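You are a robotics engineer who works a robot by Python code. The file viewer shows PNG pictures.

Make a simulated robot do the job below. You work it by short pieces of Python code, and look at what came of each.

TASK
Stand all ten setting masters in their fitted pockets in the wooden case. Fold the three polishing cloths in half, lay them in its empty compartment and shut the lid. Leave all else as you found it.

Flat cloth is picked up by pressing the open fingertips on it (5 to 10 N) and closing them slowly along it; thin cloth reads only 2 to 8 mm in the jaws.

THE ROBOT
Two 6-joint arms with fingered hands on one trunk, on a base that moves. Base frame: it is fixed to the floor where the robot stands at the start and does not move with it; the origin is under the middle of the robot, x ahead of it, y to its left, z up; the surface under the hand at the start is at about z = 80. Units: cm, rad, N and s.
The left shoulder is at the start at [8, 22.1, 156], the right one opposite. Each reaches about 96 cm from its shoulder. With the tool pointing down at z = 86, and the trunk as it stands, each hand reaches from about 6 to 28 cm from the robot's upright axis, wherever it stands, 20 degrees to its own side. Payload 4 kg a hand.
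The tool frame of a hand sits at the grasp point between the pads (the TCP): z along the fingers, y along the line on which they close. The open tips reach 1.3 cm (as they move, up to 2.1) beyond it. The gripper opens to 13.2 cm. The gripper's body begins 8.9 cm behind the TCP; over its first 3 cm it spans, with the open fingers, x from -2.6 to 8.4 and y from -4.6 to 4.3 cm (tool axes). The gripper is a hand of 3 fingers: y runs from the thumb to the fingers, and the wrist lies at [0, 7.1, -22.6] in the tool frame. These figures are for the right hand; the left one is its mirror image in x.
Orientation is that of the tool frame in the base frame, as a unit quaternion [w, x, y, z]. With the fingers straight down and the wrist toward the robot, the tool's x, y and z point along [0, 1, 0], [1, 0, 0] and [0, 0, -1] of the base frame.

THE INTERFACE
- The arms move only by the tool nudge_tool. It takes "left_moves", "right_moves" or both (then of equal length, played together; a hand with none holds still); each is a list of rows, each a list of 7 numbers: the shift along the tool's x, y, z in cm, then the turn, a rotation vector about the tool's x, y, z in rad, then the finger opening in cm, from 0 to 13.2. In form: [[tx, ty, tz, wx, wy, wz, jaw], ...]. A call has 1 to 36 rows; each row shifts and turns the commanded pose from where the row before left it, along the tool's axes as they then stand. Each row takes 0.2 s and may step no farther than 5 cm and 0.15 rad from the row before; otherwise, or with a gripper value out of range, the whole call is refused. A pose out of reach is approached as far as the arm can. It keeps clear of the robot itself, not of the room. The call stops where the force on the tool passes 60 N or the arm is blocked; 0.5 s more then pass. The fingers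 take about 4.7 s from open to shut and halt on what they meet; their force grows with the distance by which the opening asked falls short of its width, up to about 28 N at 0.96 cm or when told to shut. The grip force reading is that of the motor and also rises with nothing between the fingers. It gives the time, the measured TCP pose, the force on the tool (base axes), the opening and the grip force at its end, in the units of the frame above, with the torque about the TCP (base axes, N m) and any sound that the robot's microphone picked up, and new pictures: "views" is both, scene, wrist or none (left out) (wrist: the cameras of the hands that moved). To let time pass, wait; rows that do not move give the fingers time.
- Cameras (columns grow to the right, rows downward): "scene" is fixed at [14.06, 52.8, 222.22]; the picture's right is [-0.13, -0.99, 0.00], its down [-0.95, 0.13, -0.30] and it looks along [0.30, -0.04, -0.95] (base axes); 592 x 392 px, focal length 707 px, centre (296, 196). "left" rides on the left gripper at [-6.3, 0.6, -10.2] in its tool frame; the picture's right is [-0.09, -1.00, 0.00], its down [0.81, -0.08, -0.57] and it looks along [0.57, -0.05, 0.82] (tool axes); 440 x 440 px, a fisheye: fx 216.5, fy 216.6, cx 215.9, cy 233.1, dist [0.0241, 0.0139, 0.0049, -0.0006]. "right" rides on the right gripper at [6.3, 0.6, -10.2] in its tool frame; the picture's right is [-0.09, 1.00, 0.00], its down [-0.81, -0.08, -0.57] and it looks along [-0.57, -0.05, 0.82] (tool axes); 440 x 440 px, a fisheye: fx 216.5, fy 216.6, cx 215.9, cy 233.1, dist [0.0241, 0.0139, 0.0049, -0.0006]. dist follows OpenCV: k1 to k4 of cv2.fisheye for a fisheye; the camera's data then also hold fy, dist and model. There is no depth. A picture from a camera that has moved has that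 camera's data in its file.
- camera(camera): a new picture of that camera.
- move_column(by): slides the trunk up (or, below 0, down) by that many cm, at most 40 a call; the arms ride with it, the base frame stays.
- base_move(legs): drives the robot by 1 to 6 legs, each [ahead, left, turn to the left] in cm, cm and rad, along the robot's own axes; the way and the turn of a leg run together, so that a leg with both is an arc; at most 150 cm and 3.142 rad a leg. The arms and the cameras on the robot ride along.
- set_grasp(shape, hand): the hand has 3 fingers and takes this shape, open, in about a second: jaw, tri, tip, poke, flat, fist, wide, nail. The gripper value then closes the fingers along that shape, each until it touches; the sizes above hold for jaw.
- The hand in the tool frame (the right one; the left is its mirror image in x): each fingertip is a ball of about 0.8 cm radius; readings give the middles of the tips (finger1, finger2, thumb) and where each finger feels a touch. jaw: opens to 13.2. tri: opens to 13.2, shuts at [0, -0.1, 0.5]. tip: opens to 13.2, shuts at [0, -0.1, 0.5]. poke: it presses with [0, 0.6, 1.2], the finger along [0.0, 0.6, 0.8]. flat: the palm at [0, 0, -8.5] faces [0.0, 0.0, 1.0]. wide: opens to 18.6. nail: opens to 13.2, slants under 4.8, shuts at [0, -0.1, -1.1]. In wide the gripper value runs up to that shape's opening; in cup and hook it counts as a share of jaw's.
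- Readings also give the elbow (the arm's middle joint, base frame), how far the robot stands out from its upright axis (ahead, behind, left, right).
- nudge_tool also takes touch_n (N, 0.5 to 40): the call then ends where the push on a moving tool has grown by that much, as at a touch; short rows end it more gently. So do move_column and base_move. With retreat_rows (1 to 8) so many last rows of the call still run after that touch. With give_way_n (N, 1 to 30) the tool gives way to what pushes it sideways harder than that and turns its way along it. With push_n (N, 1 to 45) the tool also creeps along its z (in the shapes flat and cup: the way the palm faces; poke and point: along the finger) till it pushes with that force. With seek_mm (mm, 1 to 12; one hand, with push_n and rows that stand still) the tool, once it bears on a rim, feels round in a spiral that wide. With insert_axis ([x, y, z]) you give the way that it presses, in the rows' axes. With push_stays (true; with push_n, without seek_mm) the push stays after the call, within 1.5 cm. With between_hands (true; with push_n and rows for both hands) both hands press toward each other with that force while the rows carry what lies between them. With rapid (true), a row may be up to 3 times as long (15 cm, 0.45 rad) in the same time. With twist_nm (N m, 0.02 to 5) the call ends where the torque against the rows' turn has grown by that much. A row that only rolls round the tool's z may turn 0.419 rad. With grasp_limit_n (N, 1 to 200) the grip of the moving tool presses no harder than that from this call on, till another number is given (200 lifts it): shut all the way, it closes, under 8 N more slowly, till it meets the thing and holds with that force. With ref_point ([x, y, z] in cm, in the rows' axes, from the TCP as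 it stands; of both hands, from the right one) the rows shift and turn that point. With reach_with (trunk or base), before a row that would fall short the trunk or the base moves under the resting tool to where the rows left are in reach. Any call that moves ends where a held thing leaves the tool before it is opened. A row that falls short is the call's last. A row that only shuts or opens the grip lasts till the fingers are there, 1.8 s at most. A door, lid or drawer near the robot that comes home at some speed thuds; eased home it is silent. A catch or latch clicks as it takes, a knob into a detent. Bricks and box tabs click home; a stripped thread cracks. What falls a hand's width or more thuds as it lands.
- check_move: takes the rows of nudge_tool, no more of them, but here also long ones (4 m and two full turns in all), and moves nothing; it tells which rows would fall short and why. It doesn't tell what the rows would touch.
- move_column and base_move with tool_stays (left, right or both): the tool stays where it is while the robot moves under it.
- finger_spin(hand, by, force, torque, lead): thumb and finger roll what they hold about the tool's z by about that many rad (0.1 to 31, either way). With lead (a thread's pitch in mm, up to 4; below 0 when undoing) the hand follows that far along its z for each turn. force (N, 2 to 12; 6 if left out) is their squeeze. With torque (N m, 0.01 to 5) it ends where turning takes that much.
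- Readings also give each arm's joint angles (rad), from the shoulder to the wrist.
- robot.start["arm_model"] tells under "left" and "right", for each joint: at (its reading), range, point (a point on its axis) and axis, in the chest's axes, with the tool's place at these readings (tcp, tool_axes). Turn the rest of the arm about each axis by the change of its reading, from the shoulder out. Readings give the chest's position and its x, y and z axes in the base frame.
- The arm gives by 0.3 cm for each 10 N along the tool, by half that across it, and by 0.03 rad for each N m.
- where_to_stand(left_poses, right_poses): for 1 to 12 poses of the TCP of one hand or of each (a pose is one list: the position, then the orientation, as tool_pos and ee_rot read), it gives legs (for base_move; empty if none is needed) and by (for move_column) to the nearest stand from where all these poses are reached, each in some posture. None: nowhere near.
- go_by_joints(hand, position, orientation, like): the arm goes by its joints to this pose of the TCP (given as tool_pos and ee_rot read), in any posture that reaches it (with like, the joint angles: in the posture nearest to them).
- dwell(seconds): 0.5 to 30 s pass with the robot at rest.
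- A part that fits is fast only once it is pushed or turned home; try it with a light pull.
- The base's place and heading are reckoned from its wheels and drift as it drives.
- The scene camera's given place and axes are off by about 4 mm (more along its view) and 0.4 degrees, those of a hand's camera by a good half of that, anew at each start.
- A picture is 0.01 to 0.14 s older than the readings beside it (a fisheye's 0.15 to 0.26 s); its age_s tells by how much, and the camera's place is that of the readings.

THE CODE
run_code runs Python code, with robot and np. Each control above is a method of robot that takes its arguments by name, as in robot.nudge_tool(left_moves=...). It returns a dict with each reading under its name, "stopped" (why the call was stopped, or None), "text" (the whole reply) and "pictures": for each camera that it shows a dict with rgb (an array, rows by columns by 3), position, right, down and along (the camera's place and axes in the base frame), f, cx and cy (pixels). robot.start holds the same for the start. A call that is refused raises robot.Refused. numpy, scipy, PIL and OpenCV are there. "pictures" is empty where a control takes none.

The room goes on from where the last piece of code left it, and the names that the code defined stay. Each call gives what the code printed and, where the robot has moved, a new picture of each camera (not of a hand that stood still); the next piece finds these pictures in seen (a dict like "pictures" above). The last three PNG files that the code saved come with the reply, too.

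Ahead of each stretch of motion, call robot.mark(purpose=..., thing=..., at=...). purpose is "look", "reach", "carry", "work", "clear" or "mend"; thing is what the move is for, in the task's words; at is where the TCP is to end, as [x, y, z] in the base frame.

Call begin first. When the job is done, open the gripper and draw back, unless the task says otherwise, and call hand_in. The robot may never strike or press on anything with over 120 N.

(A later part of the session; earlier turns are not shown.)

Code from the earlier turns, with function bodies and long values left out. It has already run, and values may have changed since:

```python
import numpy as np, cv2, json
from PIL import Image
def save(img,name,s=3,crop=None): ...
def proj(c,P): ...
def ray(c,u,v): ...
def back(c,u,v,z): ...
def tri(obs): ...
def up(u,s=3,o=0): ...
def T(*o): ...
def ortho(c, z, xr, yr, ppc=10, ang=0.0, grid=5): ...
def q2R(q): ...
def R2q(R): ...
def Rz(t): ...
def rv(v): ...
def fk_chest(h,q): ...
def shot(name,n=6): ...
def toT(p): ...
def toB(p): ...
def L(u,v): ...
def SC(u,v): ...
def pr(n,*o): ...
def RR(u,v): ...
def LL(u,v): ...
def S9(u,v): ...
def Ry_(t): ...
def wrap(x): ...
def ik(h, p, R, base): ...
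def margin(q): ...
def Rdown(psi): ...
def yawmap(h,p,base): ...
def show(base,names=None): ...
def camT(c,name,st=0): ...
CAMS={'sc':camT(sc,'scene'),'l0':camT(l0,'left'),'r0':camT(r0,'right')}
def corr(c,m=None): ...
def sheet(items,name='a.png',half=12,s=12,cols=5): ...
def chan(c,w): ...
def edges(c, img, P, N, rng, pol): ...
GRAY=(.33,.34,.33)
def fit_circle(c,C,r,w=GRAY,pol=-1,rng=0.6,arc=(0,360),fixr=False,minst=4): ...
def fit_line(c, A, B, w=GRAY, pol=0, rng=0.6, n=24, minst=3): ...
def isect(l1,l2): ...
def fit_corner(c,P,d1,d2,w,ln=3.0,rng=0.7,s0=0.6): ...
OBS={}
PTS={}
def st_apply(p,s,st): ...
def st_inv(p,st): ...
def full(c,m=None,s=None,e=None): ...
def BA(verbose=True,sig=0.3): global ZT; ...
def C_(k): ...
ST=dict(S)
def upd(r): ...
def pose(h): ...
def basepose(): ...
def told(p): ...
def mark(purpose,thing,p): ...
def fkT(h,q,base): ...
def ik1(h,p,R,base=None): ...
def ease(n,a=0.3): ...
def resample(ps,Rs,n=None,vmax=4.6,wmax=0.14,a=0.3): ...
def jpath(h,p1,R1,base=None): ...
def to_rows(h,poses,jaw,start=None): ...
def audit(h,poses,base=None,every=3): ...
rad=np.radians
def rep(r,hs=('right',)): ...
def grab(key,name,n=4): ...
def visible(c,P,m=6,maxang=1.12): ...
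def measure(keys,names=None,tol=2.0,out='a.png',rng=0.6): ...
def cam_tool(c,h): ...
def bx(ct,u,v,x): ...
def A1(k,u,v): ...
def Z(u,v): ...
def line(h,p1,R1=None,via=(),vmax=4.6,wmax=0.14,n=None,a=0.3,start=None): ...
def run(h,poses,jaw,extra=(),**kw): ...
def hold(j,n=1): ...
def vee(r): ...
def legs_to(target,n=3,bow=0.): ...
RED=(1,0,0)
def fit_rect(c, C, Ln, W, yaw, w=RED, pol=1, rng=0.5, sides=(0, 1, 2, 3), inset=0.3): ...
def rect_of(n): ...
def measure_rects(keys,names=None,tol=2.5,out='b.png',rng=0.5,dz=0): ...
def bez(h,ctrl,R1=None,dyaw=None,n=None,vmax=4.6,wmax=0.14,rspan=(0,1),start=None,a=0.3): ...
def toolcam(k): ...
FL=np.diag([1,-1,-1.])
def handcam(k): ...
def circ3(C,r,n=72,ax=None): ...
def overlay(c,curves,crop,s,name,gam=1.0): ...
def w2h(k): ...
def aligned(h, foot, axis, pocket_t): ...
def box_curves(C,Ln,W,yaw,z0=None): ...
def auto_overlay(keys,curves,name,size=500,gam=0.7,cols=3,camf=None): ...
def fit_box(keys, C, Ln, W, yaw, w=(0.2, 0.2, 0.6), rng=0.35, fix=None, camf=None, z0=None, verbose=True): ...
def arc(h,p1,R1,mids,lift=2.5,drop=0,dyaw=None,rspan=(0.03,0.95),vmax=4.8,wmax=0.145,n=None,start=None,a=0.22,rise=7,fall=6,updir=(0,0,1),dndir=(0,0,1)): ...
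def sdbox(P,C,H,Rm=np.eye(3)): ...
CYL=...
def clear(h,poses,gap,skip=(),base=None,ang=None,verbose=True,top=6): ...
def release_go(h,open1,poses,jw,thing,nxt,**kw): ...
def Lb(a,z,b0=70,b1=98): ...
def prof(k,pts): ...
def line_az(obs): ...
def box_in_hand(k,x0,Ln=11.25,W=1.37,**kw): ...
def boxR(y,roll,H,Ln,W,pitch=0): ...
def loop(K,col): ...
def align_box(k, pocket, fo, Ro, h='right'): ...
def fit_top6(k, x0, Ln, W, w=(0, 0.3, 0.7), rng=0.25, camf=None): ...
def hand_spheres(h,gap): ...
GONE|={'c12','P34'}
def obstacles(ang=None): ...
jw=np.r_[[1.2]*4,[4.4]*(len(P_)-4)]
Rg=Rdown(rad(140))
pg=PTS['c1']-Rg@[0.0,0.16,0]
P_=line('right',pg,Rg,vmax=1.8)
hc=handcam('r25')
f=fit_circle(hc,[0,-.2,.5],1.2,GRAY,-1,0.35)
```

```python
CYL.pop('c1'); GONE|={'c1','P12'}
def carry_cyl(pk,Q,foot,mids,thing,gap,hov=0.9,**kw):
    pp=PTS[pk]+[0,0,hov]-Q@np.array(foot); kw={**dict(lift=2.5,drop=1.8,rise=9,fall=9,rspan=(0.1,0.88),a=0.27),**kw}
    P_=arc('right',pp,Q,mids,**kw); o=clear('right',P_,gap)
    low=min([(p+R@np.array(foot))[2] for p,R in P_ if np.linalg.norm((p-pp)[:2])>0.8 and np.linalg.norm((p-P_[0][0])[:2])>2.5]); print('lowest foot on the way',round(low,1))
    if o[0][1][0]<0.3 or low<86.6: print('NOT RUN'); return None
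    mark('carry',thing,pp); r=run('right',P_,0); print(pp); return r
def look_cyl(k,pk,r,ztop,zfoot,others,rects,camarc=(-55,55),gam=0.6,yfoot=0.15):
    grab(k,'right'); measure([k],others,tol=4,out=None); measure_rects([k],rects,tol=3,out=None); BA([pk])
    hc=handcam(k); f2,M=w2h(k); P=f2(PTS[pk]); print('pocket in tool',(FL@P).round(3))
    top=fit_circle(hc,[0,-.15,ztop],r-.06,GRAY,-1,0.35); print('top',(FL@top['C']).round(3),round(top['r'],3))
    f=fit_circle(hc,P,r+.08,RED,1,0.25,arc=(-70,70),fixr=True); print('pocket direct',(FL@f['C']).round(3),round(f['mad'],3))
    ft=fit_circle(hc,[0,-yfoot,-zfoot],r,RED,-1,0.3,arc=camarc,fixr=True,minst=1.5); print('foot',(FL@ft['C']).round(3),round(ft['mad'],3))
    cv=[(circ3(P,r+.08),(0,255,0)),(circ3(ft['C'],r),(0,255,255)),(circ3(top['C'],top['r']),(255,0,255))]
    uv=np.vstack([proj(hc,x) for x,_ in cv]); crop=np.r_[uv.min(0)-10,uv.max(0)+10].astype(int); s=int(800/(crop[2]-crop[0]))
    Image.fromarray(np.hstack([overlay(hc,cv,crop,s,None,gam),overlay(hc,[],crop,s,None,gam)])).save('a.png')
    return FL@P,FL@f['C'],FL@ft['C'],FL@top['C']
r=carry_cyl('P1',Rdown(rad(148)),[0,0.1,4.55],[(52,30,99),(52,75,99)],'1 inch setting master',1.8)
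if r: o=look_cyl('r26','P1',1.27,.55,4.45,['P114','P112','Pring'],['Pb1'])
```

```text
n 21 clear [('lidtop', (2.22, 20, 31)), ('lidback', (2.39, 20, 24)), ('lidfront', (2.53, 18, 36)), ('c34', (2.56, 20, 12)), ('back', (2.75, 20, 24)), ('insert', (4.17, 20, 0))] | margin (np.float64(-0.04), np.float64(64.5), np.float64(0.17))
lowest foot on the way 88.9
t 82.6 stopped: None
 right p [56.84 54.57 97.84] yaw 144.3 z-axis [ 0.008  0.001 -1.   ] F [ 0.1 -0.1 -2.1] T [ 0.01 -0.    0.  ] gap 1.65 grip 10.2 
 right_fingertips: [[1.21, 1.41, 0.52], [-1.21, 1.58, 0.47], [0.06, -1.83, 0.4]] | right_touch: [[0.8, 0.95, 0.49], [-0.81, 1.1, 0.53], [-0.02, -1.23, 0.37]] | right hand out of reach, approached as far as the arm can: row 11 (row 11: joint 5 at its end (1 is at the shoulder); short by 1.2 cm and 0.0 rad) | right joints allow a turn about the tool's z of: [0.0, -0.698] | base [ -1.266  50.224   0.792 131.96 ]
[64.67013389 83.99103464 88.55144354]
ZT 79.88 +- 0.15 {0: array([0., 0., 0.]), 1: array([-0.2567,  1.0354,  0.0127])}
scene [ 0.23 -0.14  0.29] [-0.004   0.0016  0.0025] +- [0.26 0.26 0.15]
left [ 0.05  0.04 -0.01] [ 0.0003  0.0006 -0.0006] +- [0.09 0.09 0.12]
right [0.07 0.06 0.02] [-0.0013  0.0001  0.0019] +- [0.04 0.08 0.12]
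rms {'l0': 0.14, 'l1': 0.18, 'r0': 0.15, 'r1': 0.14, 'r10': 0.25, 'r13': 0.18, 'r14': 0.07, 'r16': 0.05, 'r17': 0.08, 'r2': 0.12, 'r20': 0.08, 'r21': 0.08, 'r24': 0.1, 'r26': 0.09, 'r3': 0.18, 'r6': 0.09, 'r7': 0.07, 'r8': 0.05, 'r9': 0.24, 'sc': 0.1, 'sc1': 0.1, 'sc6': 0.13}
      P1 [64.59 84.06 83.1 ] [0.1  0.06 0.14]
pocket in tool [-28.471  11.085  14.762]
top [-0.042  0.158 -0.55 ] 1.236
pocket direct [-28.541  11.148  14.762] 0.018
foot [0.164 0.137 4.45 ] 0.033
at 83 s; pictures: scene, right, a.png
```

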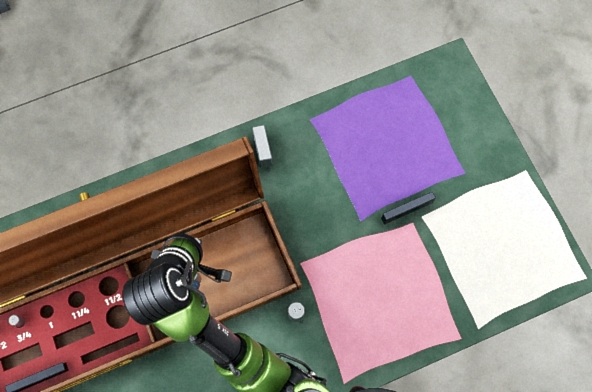

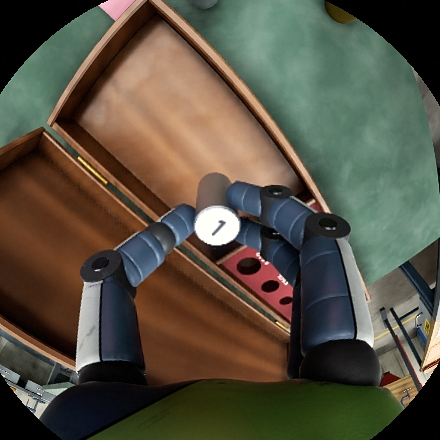

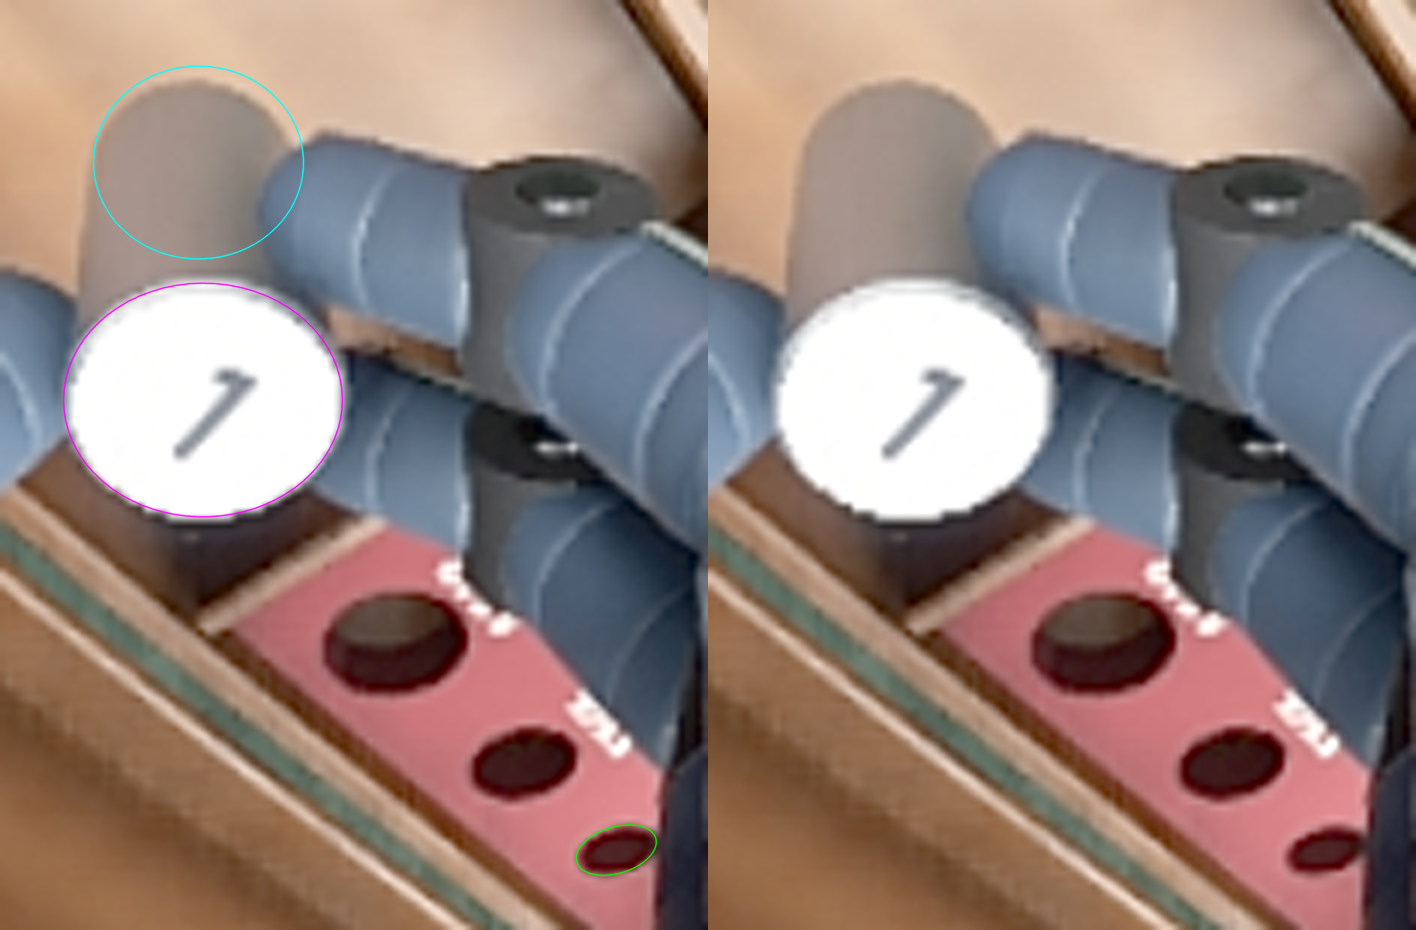

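```python
def ok(h,P_,m=0.03):
    s=[ik1(h,p,R) for p,R in P_]; return all(x is not None and margin(x[0])>m for x in s[1:])
def carry_cyl(pk,Q,foot,mids,thing,gap,hov=0.9,**kw):
    pp=PTS[pk]+[0,0,hov]-Q@np.array(foot); kw={**dict(lift=2.5,drop=1.8,rise=9,fall=9,rspan=(0.1,0.88),a=0.27),**kw}
    P_=arc('right',pp,Q,mids,**kw); o=clear('right',P_,gap)
    low=min([(p+R@np.array(foot))[2] for p,R in P_ if np.linalg.norm((p-pp)[:2])>0.8 and np.linalg.norm((p-P_[0][0])[:2])>2.5]); print('lowest foot on the way',round(low,1))
    t=robot.check_move(right_moves=to_rows('right',P_,0))['text']; print(t,told(pp+Q@[0,0,.5]))
    if o[0][1][0]<0.3 or low<85.5 or not ok('right',P_) or not t.startswith('every'): print('NOT RUN'); return None
    mark('carry',thing,pp); r=run('right',P_,0); print(pp); return r
r=carry_cyl('P1',Rdown(rad(155)),[0,0.12,4.55],[(60,68,94)],'1 inch setting master',1.8,lift=0,rise=0,fall=5,rspan=(0,0.5))
if r: o=look_cyl('r27','P1',1.27,.55,4.45,['P114','P112','Pring'],['Pb1'])
```

```text
n 10 clear [('lidtop', (1.92, 9, 31)), ('lidback', (2.3, 9, 24)), ('lidfront', (2.65, 7, 36)), ('c34', (2.67, 9, 12)), ('back', (2.71, 9, 24)), ('insert', (4.17, 9, 0))] | margin (np.float64(0.0), np.float64(63.7), np.float64(0.19))
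lowest foot on the way 87.6
every row is in reach
right fingertips at the last pose, as now bent (base frame): [[39.2, 96.1, 88.1], [39.6, 98.5, 88.1], [42.6, 96.8, 88.2]] [40.9, 97.1, 88.1]
NOT RUN
at 83 s; pictures: scene
```

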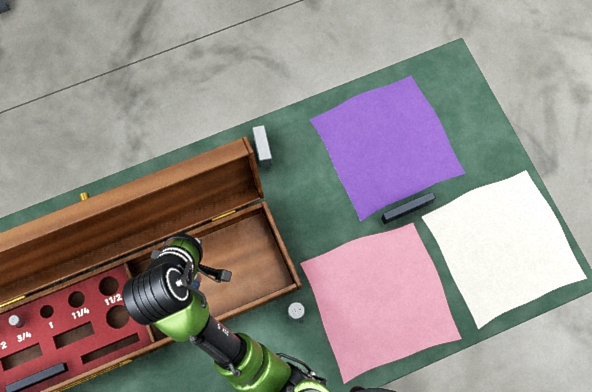

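```python
Q=Rdown(rad(155)); pp=PTS['P1']+[0,0,0.9]-Q@[0,0.12,4.55]
P_=arc('right',pp,Q,[(60,68,94)],lift=0,rise=0,fall=5,drop=1.8,rspan=(0,0.5),a=0.27)
mark('carry','1 inch setting master',pp); r=run('right',P_,0); print(pp)
o=look_cyl('r27','P1',1.27,.55,4.45,['P114','P112','Pring'],['Pb1'])
```

```text
t 85.1 stopped: None
 right p [64.63 84.1  88.56] yaw 155.3 z-axis [ 0.004 -0.    -1.   ] F [-0.6 -0.2 -1.9] T [ 0.03 -0.09  0.02] gap 1.65 grip 10.0 
 right_fingertips: [[1.21, 1.41, 0.52], [-1.21, 1.58, 0.47], [0.06, -1.83, 0.4]] | right_touch: [[0.86, 0.97, 0.51], [-0.78, 1.14, 0.5], [0.02, -1.2, 0.38]] | right joints allow a turn about the tool's z of: [0.698, -1.047] | base [ -1.261  50.227   0.792 131.96 ]
[64.69801657 84.00460461 88.55230949]
ZT 79.88 +- 0.14 {0: array([0., 0., 0.]), 1: array([-0.261 ,  1.037 ,  0.0128])}
scene [ 0.22 -0.13  0.29] [-0.0039  0.0016  0.0025] +- [0.26 0.26 0.15]
left [ 0.05  0.04 -0.01] [ 0.0002  0.0006 -0.0006] +- [0.09 0.09 0.12]
right [0.06 0.05 0.02] [-0.0014  0.0001  0.0019] +- [0.04 0.08 0.11]
rms {'l0': 0.14, 'l1': 0.18, 'r0': 0.15, 'r1': 0.15, 'r10': 0.24, 'r13': 0.18, 'r14': 0.06, 'r16': 0.05, 'r17': 0.08, 'r2': 0.12, 'r20': 0.07, 'r21': 0.08, 'r24': 0.1, 'r26': 0.11, 'r27': 0.06, 'r3': 0.18, 'r6': 0.09, 'r7': 0.07, 'r8': 0.07, 'r9': 0.24, 'sc': 0.11, 'sc1': 0.1, 'sc6': 0.14}
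      P1 [64.59 84.06 83.09] [0.1  0.06 0.14]
pocket in tool [-0.01   0.055  5.52 ]
top [-0.086  0.175 -0.55 ] 1.193
pocket direct [0.012 0.057 5.52 ] 0.008
foot [1.00e-03 5.40e-02 4.45e+00] 0.008
at 85 s; pictures: scene, right, a.png
```

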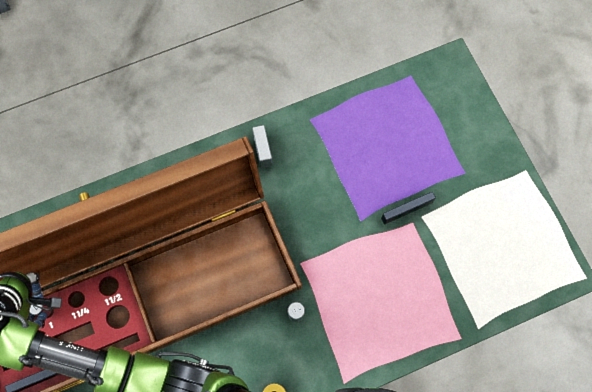

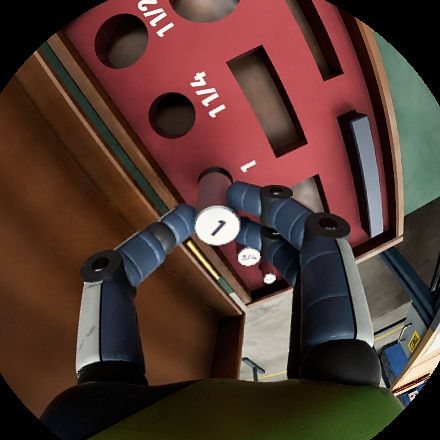

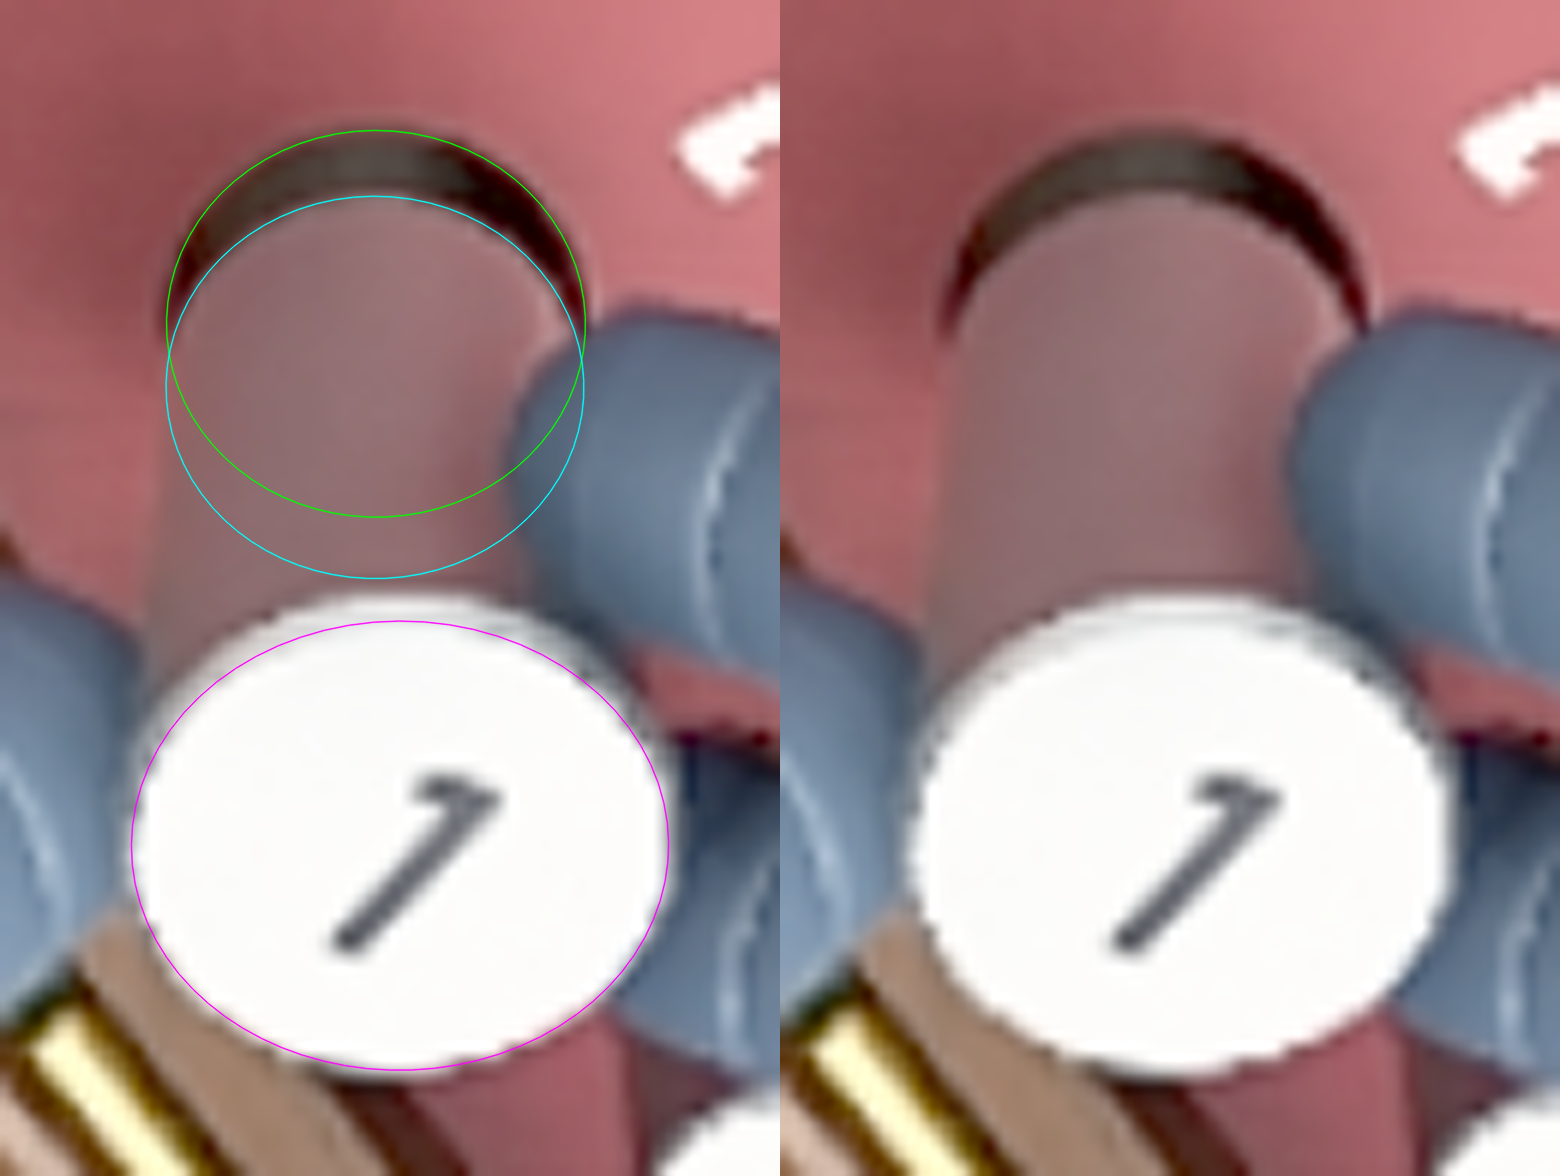

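```python
def insert_cyl(foot,axis,pocket_t,depth,thing,cmd=0,touch=4):
    Q,at=aligned('right',foot,axis,pocket_t); h0=pocket_t[2]-foot[2]
    zs=[h0*0.7,min(0.4,h0*.45),0.22,0.05,-0.15,-0.4]+list(np.arange(-0.8,-depth+0.25,-0.42))+[-depth+0.12,-depth]
    P_=[(at(z),Q) for z in zs]; mark('carry',thing,P_[-1][0])
    r=run('right',P_,cmd,touch_n=touch); print(P_[-1][0]); return r
r=insert_cyl([0.0,0.055,4.55],[0,-0.06,5],[0.0,0.056,5.52],1.8,'1 inch setting master')
```

```text
t 88.1 stopped: None
 right p [64.69 84.03 85.86] yaw 155.4 z-axis [-0.01   0.006 -1.   ] F [-0.3 -0.  -1.4] T [ 0.02 -0.05  0.01] gap 1.65 grip 10.4 
 right_fingertips: [[1.21, 1.41, 0.52], [-1.21, 1.58, 0.47], [0.06, -1.83, 0.4]] | right_touch: [[0.78, 1.0, 0.47], [-0.77, 1.09, 0.5], [-0.01, -1.15, 0.41]] | right joints allow a turn about the tool's z of: [1.222, -1.047] | base [ -1.264  50.226   0.792 131.96 ]
[64.70172824 84.0824658  85.7888379 ]
at 88 s; pictures: scene, right
```

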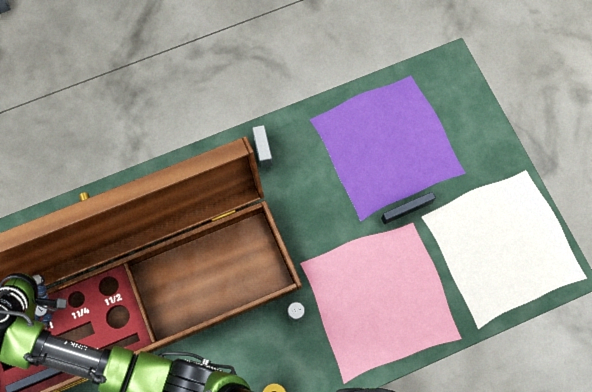

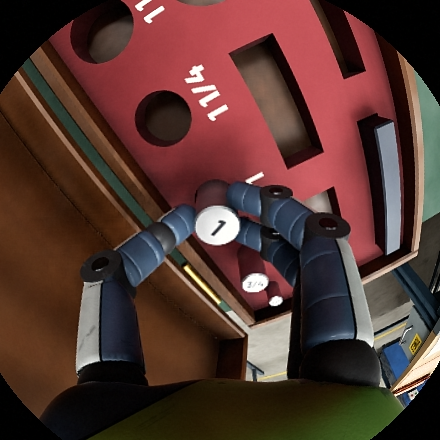

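```python
CYL['c1']=(64.59,84.06,1.27,86.2); GONE|={'P1'}
mark('clear','1 inch setting master',pose('right')[0]+[0,0,12])
r=rep(robot.nudge_tool(right_moves=hold(2.45,1),views='none'))
r=rep(robot.move_column(by=12))
grab('r28','right'); measure(['r28'],['P114','P112','Pring'],tol=4,out=None); measure_rects(['r28'],['Pb1','Pp1'],tol=3,out=None)
Rg=Rdown(rad(135)); pg=np.array([*PTS['c114'][:2],88.8])
P_=arc('right',pg,Rg,[(52,55,97)],lift=0,rise=0,fall=6,rspan=(0,0.85)); clear('right',P_,5)
print(robot.check_move(right_moves=to_rows('right',P_,5))['text'])
if ok('right',P_):
    mark('reach','1 1/4 setting master',pg); r=run('right',P_,5.0)
    grab('r29','right'); measure(['r29'],['c114','piFL','piNL','piFR'],tol=4); BA(['c114'])
    save(CAMS['r29']['rgb'],'c.png',3)
save(CAMS['r28']['rgb'],'b.png',3)
```

```text
t 89.1 stopped: None
 right p [64.7  84.02 85.85] yaw 155.3 z-axis [-0.012  0.006 -1.   ] F [ 0.  -0.3  0.5] T [ 0.05 -0.    0.01] gap 2.42 grip 0.1 
 left_mean force: [-0.96, 0.72, -0.3] | right_mean force: [-0.24, -0.3, -0.29] | right_fingertips: [[1.19, 2.0, 0.57], [-1.17, 1.94, 0.42], [0.03, -2.09, 0.41]] | right joints allow a turn about the tool's z of: [1.222, -1.047] | base [ -1.264  50.226   0.792 131.96 ]
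t 91.1 stopped: None
 right p [64.66 83.94 97.74] yaw 155.3 z-axis [-0.013  0.005 -1.   ] F [ 0.1 -0.  -0.3] T [-0.01  0.01 -0.01] gap 2.4 grip 0.1 
 right_fingertips: [[1.19, 2.0, 0.57], [-1.17, 1.94, 0.42], [0.03, -2.09, 0.41]] | base [ -1.264  50.226   0.792 144.05 ]
n 14 clear [('lidfront', (1.41, 0, 31)), ('c114', (2.92, 13, 24)), ('front', (3.25, 13, 24)), ('wallR', (3.25, 13, 24)), ('lidtop', (3.77, 0, 31)), ('table', (7.58, 13, 0))] | margin (np.float64(0.21), np.float64(63.6), np.float64(0.16))
right hand would fall short: row 12, 13, 14 (row 12: the arm would meet the robot's body; short by 0.8 cm and 0.0 rad; the last pose is in reach with the trunk moved by -10.0 cm; with reach_with the robot looks for a place from which the rows are in reach)
right fingertips at the last pose, as now bent (base frame): [[31.2, 48.9, 88.2], [32.4, 51.0, 88.3], [35.3, 47.9, 88.4]]
t 94.7 stopped: None
 right p [46.44 41.86 92.1 ] yaw 134.9 z-axis [ 0.001 -0.002 -1.   ] F [-0.3  0.2  0.4] T [-0.02 -0.04  0.01] gap 4.92 grip 0.0 
 right_fingertips: [[1.17, 3.24, 0.54], [-1.16, 3.28, 0.52], [0.03, -3.42, 0.37]] | right hand out of reach, approached as far as the arm can: row 12 (row 12: the arm would meet the robot's body; short by 0.8 cm and 0.0 rad) | right joints allow a turn about the tool's z of: [0.698, 0.0] | base [ -1.264  50.226   0.792 144.03 ]
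ZT 79.89 +- 0.14 {0: array([0., 0., 0.]), 1: array([-0.257 ,  1.0365,  0.0127])}
scene [ 0.25 -0.14  0.29] [-0.0039  0.0015  0.0025] +- [0.25 0.25 0.14]
left [ 0.05  0.05 -0.02] [ 0.0002  0.0006 -0.0006] +- [0.09 0.09 0.12]
right [0.07 0.06 0.02] [-0.0015  0.0002  0.0019] +- [0.03 0.08 0.11]
rms {'l0': 0.14, 'l1': 0.18, 'r0': 0.15, 'r1': 0.15, 'r10': 0.25, 'r13': 0.18, 'r14': 0.06, 'r16': 0.05, 'r17': 0.08, 'r2': 0.12, 'r20': 0.08, 'r21': 0.08, 'r24': 0.1, 'r26': 0.12, 'r27': 0.06, 'r28': 0.07, 'r29': 0.04, 'r3': 0.18, 'r6': 0.09, 'r7': 0.08, 'r8': 0.06, 'r9': 0.24, 'sc': 0.1, 'sc1': 0.1, 'sc6': 0.13}
    c114 [45.27 39.23 85.1 ] [0.06 0.05 0.16]
at 95 s; pictures: scene, right, left, a.png, c.png, b.png
```

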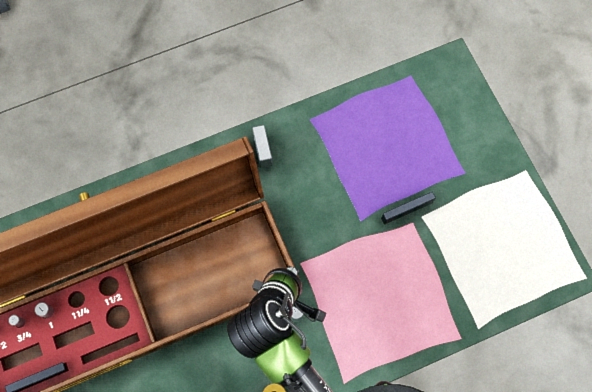

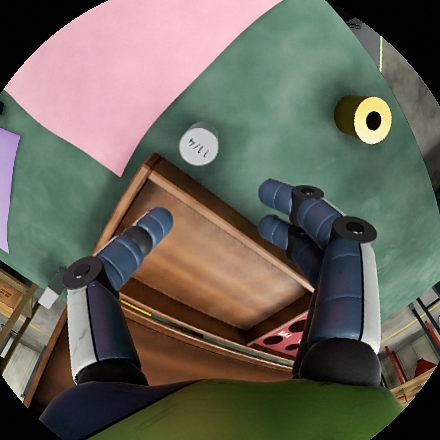

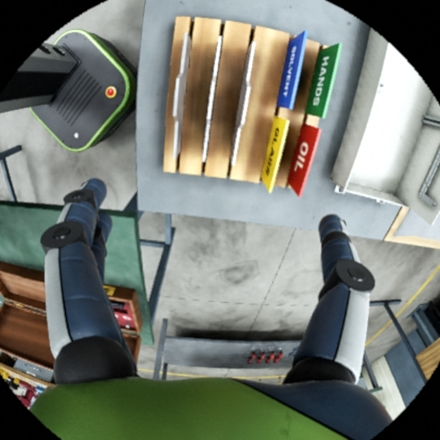

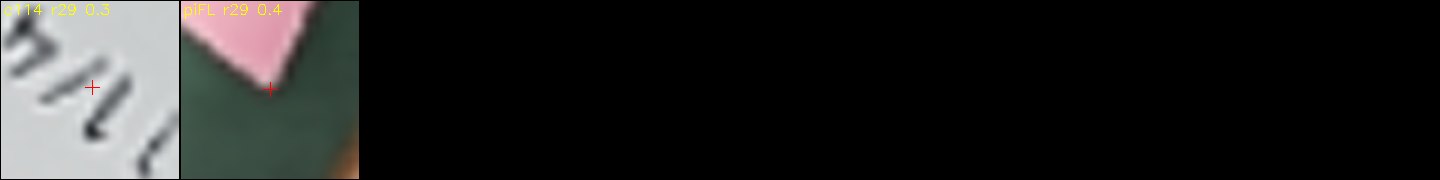

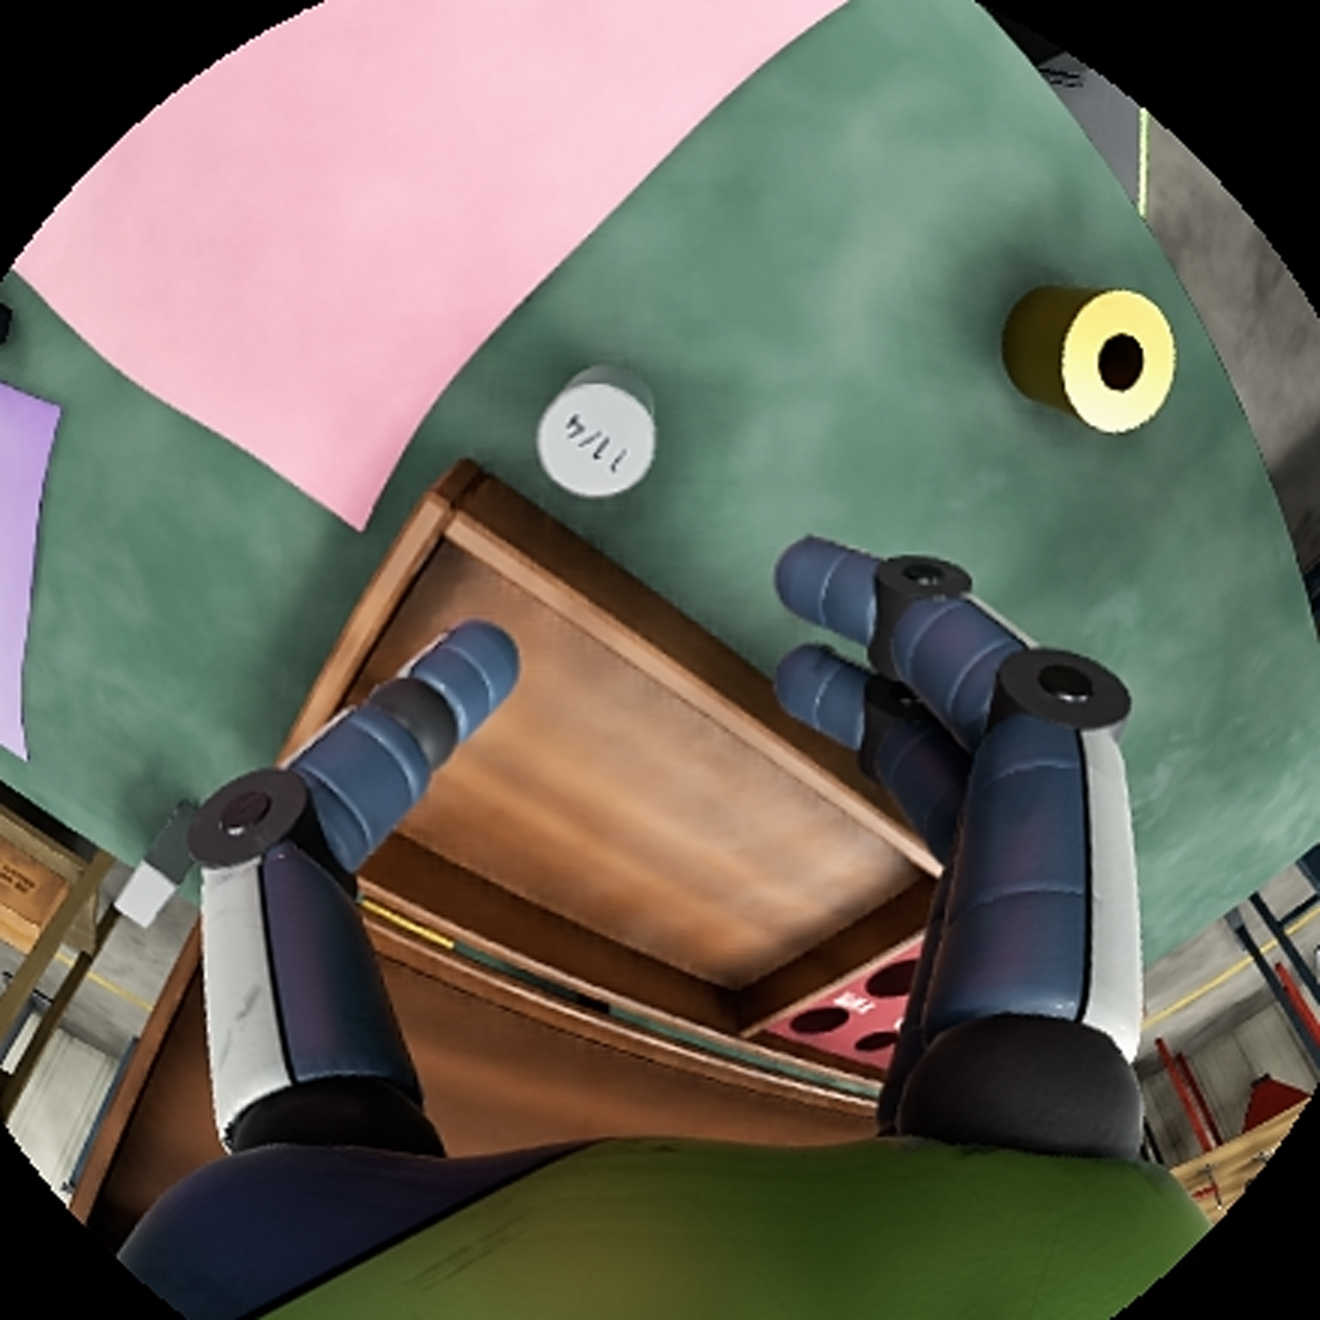

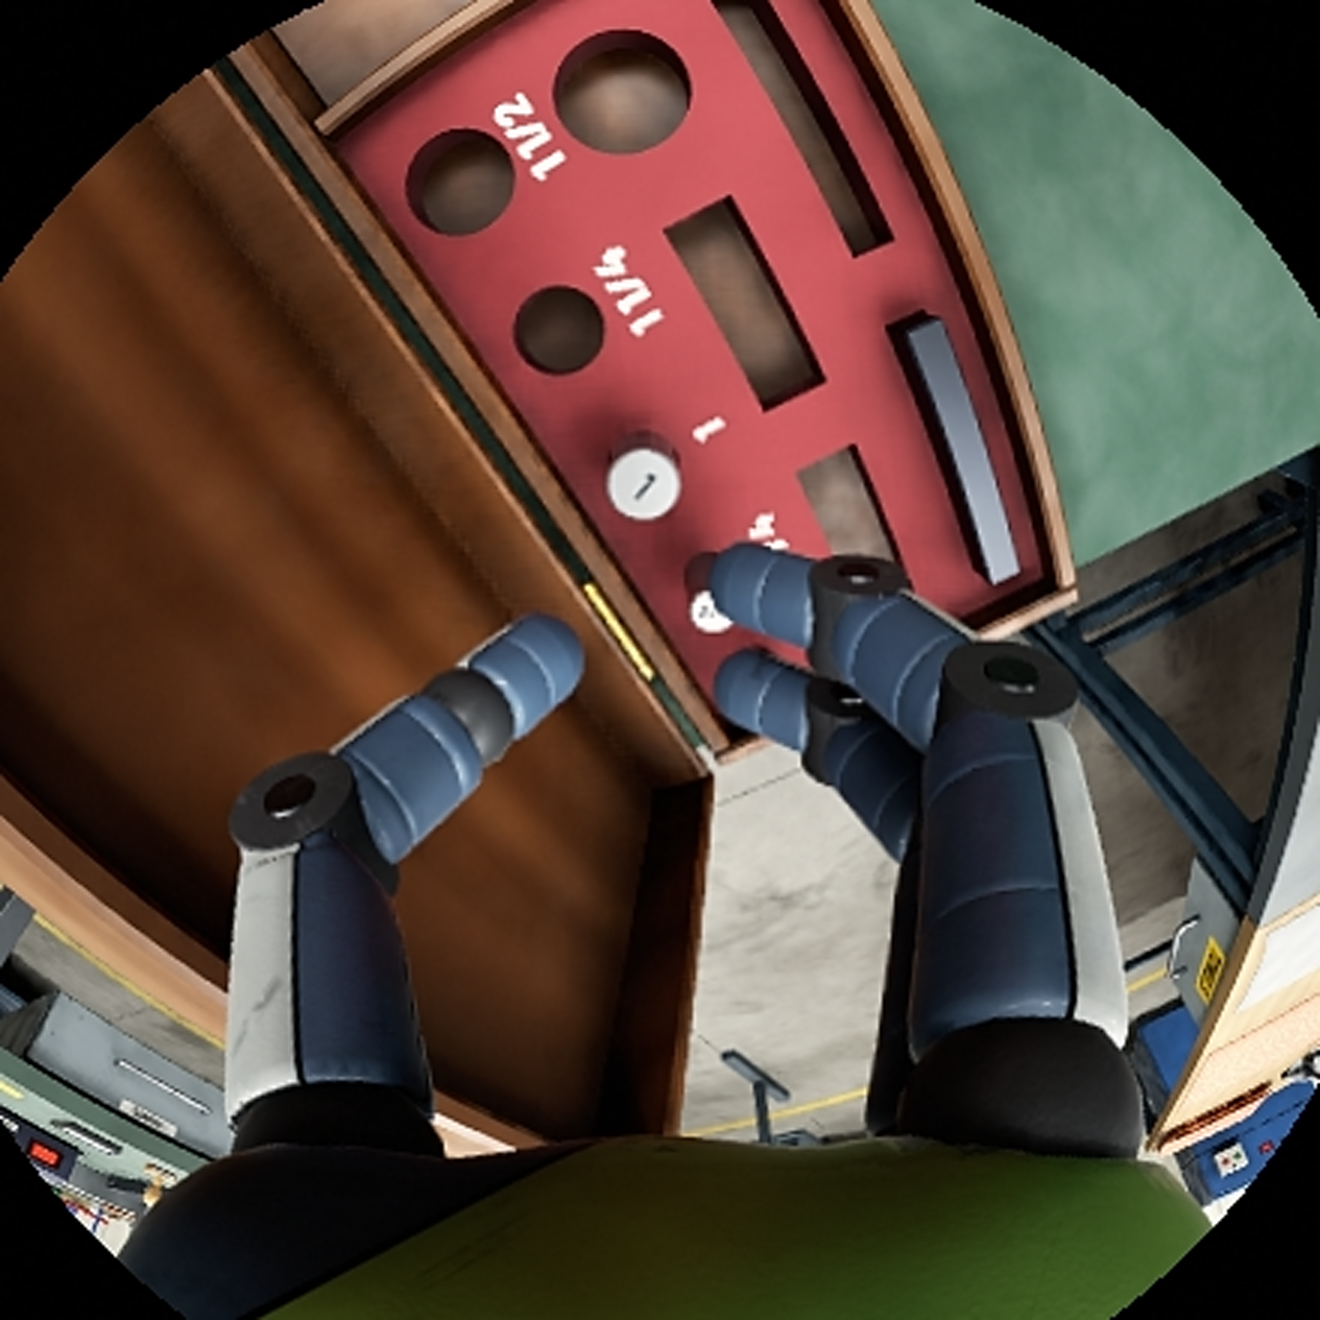

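```python
def chk(h,P_,jw=4):
    t=robot.check_move(**{h+'_moves':to_rows(h,P_,jw)})['text']; return t.split('\n')[0]
def safe_run(h,P_,jw,minclear=0.2,skip=(),gap=None,**kw):
    o=clear(h,P_,jw if gap is None else gap,skip=skip); t=chk(h,P_)
    if not t.startswith('every') or o[0][1][0]<minclear: print('NOT RUN',t); return None
    return run(h,P_,jw,**kw)
f=fit_circle(C_('r29'),back(C_('r29'),up(1119),up(361),83.8),2.2); print(f['C'],f['r']); OBS[('ring','r29')]=f['uv']; BA(['ring'])
print(ST['right_elbow'],toT(ST['right_elbow']))
for ps in(70,80,90,100,110,120):
    pg=np.array([*PTS['c114'][:2],84.6]); P_=line('right',pg,Rdown(rad(ps))); s=ik1('right',pg,Rdown(rad(ps))); print('c114',ps,round(margin(s[0]),2),s[1].round(0),chk('right',P_)[:120])
for ps in(110,130,150,170,190):
    pg=np.array([*PTS['ring'][:2],83.4]); P_=line('right',[45,60,90],Rdown(rad(150))); P_+=line('right',pg,Rdown(rad(ps)),start=P_[-1]); s=ik1('right',pg,Rdown(rad(ps))); print('ring',ps,round(margin(s[0]),2),s[0][0].round(2),s[1].round(0),chk('right',P_)[:120])
```

```text
[32.35803065 49.309974   83.8       ] 2.25706897378423
ZT 79.9 +- 0.14 {0: array([0., 0., 0.]), 1: array([-0.266 ,  1.0326,  0.0128])}
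scene [ 0.24 -0.12  0.29] [-0.0039  0.0016  0.0024] +- [0.25 0.25 0.14]
left [ 0.07  0.06 -0.01] [ 0.0005  0.0002 -0.0008] +- [0.09 0.09 0.12]
right [0.07 0.06 0.01] [-0.0014  0.0002  0.0019] +- [0.03 0.08 0.11]
rms {'l0': 0.15, 'l1': 0.18, 'r0': 0.15, 'r1': 0.15, 'r10': 0.24, 'r13': 0.18, 'r14': 0.06, 'r16': 0.05, 'r17': 0.08, 'r2': 0.12, 'r20': 0.08, 'r21': 0.08, 'r24': 0.1, 'r26': 0.12, 'r27': 0.06, 'r28': 0.07, 'r29': 0.05, 'r3': 0.18, 'r6': 0.09, 'r7': 0.08, 'r8': 0.06, 'r9': 0.24, 'sc': 0.1, 'sc1': 0.1, 'sc6': 0.13}
    ring [32.38 49.23 83.93] [0.12 0.14 0.21]
[-1.1, 37.5, 108.2] [  8.91675763  36.44106795 108.2       ]
c114 70 0.0 [ 14.  39. 107.] every row is in reach
c114 80 0.1 [ 13.  39. 107.] every row is in reach
c114 90 0.21 [ 12.  39. 107.] every row is in reach
c114 100 0.33 [ 11.  38. 108.] every row is in reach
c114 110 0.45 [  9.  38. 108.] every row is in reach
c114 120 0.49 [  8.  38. 108.] right hand would fall short: row 1, 2 (row 1: the arm would meet the robot's body; short by 3.4 cm and 0.105 rad; the la
ring 110 0.04 -0.21 [ 12.  27. 110.] every row is in reach
ring 130 0.23 -0.28 [ 12.  25. 111.] every row is in reach
ring 150 0.4 -0.32 [ 11.  22. 112.] every row is in reach
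ring 170 0.38 -0.29 [ 10.  21. 114.] every row is in reach
ring 190 0.36 -0.17 [  6.  21. 115.] every row is in reach
at 95 s; pictures: scene
```

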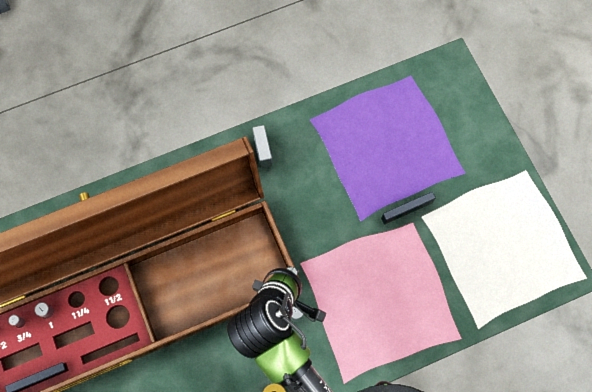

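```python
Rg=Rdown(rad(100)); pg=PTS['c114']-Rg@[0.0,0.12,0]; pg[2]=PTS['c114'][2]-0.5
P_=arc('right',pg,Rg,[],lift=0,rise=0,drop=2.8,fall=2.5,rspan=(0,0.9),vmax=2.2)
mark('reach','1 1/4 setting master',pg)
r=safe_run('right',P_,4.6); print(pg)
def centre_close(k,r_,zt,ywant,limit,pre,tol=0.06):
    grab(k,'right'); hc=handcam(k); f=fit_circle(hc,[0,-ywant,zt],r_-.04,GRAY,-1,0.45); c=FL@f['C']; print('top in tool',c.round(3),round(f['r'],3),round(f['mad'],3))
    d=np.array([c[0]+0.06,c[1]-ywant]); rows=[]
    if f['mad']>0.05 or np.abs(d).max()>0.5: print('NOT RUN'); return
    if np.linalg.norm(d)>tol: rows=[[float(d[0]),float(d[1]),0,0,0,0,pre]]
    r=rep(robot.nudge_tool(right_moves=rows+hold(0,2),grasp_limit_n=limit,views='none'))
    grab(k+'b','right'); hc=handcam(k+'b'); f=fit_circle(hc,[0,-ywant,zt],r_-.04,GRAY,-1,0.35); print('held',(FL@f['C']).round(3),round(f['r'],3))
if r: centre_close('r30',1.59,.5,0.12,12,4.0)
```

```text
n 7 clear [('c114', (0.76, 6, 0)), ('front', (2.73, 6, 13)), ('wallR', (2.8, 6, 25)), ('table', (3.36, 6, 0)), ('ring', (9.92, 6, 6)), ('lidR', (19.15, 0, 31))] | margin (np.float64(0.26), np.float64(44.3), np.float64(0.11))
t 96.5 stopped: None
 right p [45.27 39.11 84.56] yaw 99.9 z-axis [ 0.002 -0.    -1.   ] F [-0.1 -0.4  0.6] T [ 0.07 -0.02  0.01] gap 4.6 grip 0.2 
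 right_fingertips: [[1.25, 3.09, 0.61], [-1.19, 3.13, 0.45], [0.03, -3.21, 0.39]] | right joints allow a turn about the tool's z of: [0.524, -0.175] | base [ -1.269  50.22    0.792 144.03 ]
[45.28454061 39.11408781 84.57695215]
top in tool [ 0.09   0.156 -0.5  ] 1.534 0.008
t 98.5 stopped: None
 right p [45.11 39.16 84.56] yaw 100.0 z-axis [ 0.002 -0.    -1.   ] F [ 0.  -0.3  0.6] T [0.04 0.01 0.01] gap 2.5 grip 9.4 
 left_mean force: [-0.96, 0.7, -0.71] | right_mean force: [0.14, -0.33, 0.45] | right_fingertips: [[1.21, 1.68, 0.54], [-1.27, 1.94, 0.48], [0.0, -2.2, 0.44]] | right_touch: [[0.81, 1.19, 0.45], [-1.01, 1.48, 0.48], [0.02, -1.53, 0.37]] | right joints allow a turn about the tool's z of: [0.524, -0.175] | base [ -1.269  50.22    0.792 144.03 ]
held [-0.228  0.111 -0.5  ] 1.571
at 99 s; pictures: scene, right
```

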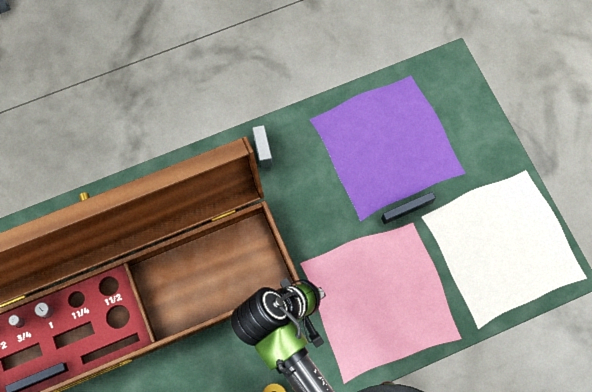

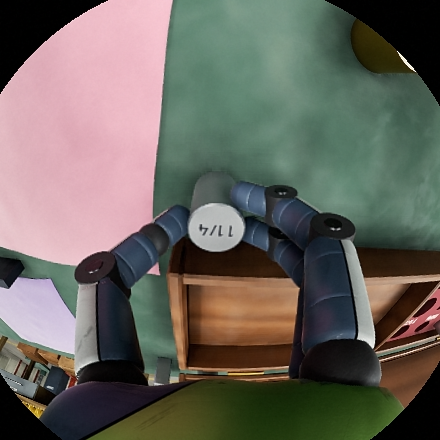

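```python
CYL.pop('c114'); GONE|={'c114'}
r=carry_cyl('P114',Rdown(rad(138)),[-0.1,0.05,4.55],[(55,58,95)],'1 1/4 setting master',2.5,rise=6,fall=7,rspan=(0.15,0.88))
if r: o=look_cyl('r31','P114',1.59,.55,4.45,['P112','Pring'],['Pb1'],yfoot=0.05)
```

```text
n 14 clear [('lidback', (2.43, 13, 24)), ('c1', (2.45, 13, 12)), ('back', (2.77, 13, 24)), ('front', (2.79, 0, 12)), ('lidtop', (2.8, 13, 31)), ('lidfront', (3.02, 11, 36))] | margin (np.float64(0.0), np.float64(66.3), np.float64(0.18))
lowest foot on the way 85.7
every row is in reach
right fingertips at the last pose, as now bent (base frame): [[40.2, 90.9, 88.2], [41.0, 93.1, 88.2], [44.2, 90.2, 88.3]] [42.3, 91.2, 88.1]
NOT RUN
at 99 s; pictures: scene
```

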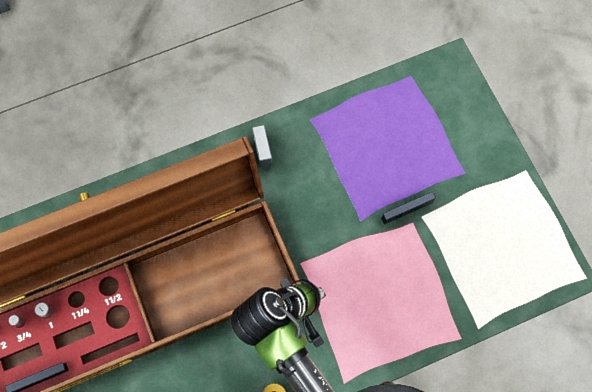

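```python
r=carry_cyl('P114',Rdown(rad(140)),[-0.1,0.05,4.55],[(57,56,94)],'1 1/4 setting master',2.5,lift=4.5,rise=4,fall=6,rspan=(0.0,0.62))
if r: o=look_cyl('r31','P114',1.59,.55,4.45,['P112','Pring'],['Pb1'],yfoot=0.05)
```

```text
n 15 clear [('lidback', (2.39, 14, 24)), ('c1', (2.49, 14, 12)), ('lidtop', (2.69, 14, 31)), ('back', (2.75, 14, 24)), ('front', (2.78, 0, 12)), ('lidfront', (2.9, 12, 36))] | margin (np.float64(0.14), np.float64(66.1), np.float64(0.17))
lowest foot on the way 87.2
every row is in reach
right fingertips at the last pose, as now bent (base frame): [[40.2, 90.8, 88.2], [41.0, 93.1, 88.2], [44.2, 90.2, 88.3]] [42.3, 91.2, 88.1]
t 102.5 stopped: None
 right p [64.51 77.87 88.6 ] yaw 139.9 z-axis [-0.001  0.002 -1.   ] F [-0.2 -0.1 -2.9] T [ 0.01 -0.02  0.01] gap 2.42 grip 11.8 
 right_fingertips: [[1.21, 1.68, 0.54], [-1.2, 2.03, 0.6], [-0.02, -2.21, 0.36]] | right_touch: [[0.88, 1.14, 0.46], [-0.98, 1.35, 0.48], [0.08, -1.49, 0.46]] | right joints allow a turn about the tool's z of: [1.222, -1.222] | base [ -1.269  50.22    0.792 144.03 ]
[64.54112646 77.90110984 88.55140232]
ZT 79.9 +- 0.14 {0: array([0., 0., 0.]), 1: array([-0.2633,  1.0316,  0.0128])}
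scene [ 0.24 -0.13  0.29] [-0.0039  0.0016  0.0024] +- [0.25 0.25 0.14]
left [ 0.07  0.06 -0.01] [ 0.0005  0.0002 -0.0008] +- [0.09 0.09 0.12]
right [0.07 0.06 0.01] [-0.0013  0.0001  0.0018] +- [0.03 0.08 0.11]
rms {'l0': 0.15, 'l1': 0.18, 'r0': 0.15, 'r1': 0.14, 'r10': 0.24, 'r13': 0.18, 'r14': 0.06, 'r16': 0.05, 'r17': 0.08, 'r2': 0.12, 'r20': 0.08, 'r21': 0.08, 'r24': 0.1, 'r26': 0.11, 'r27': 0.07, 'r28': 0.06, 'r29': 0.05, 'r3': 0.19, 'r31': 0.06, 'r6': 0.09, 'r7': 0.08, 'r8': 0.06, 'r9': 0.24, 'sc': 0.1, 'sc1': 0.1, 'sc6': 0.13}
    P114 [64.57 78.01 83.11] [0.09 0.05 0.14]
pocket in tool [-0.184  0.059  5.455]
top [-0.267  0.15  -0.55 ] 1.493
pocket direct [-0.18   0.05   5.455] 0.006
foot [-0.146  0.046  4.45 ] 0.004
at 103 s; pictures: scene, right, a.png
```

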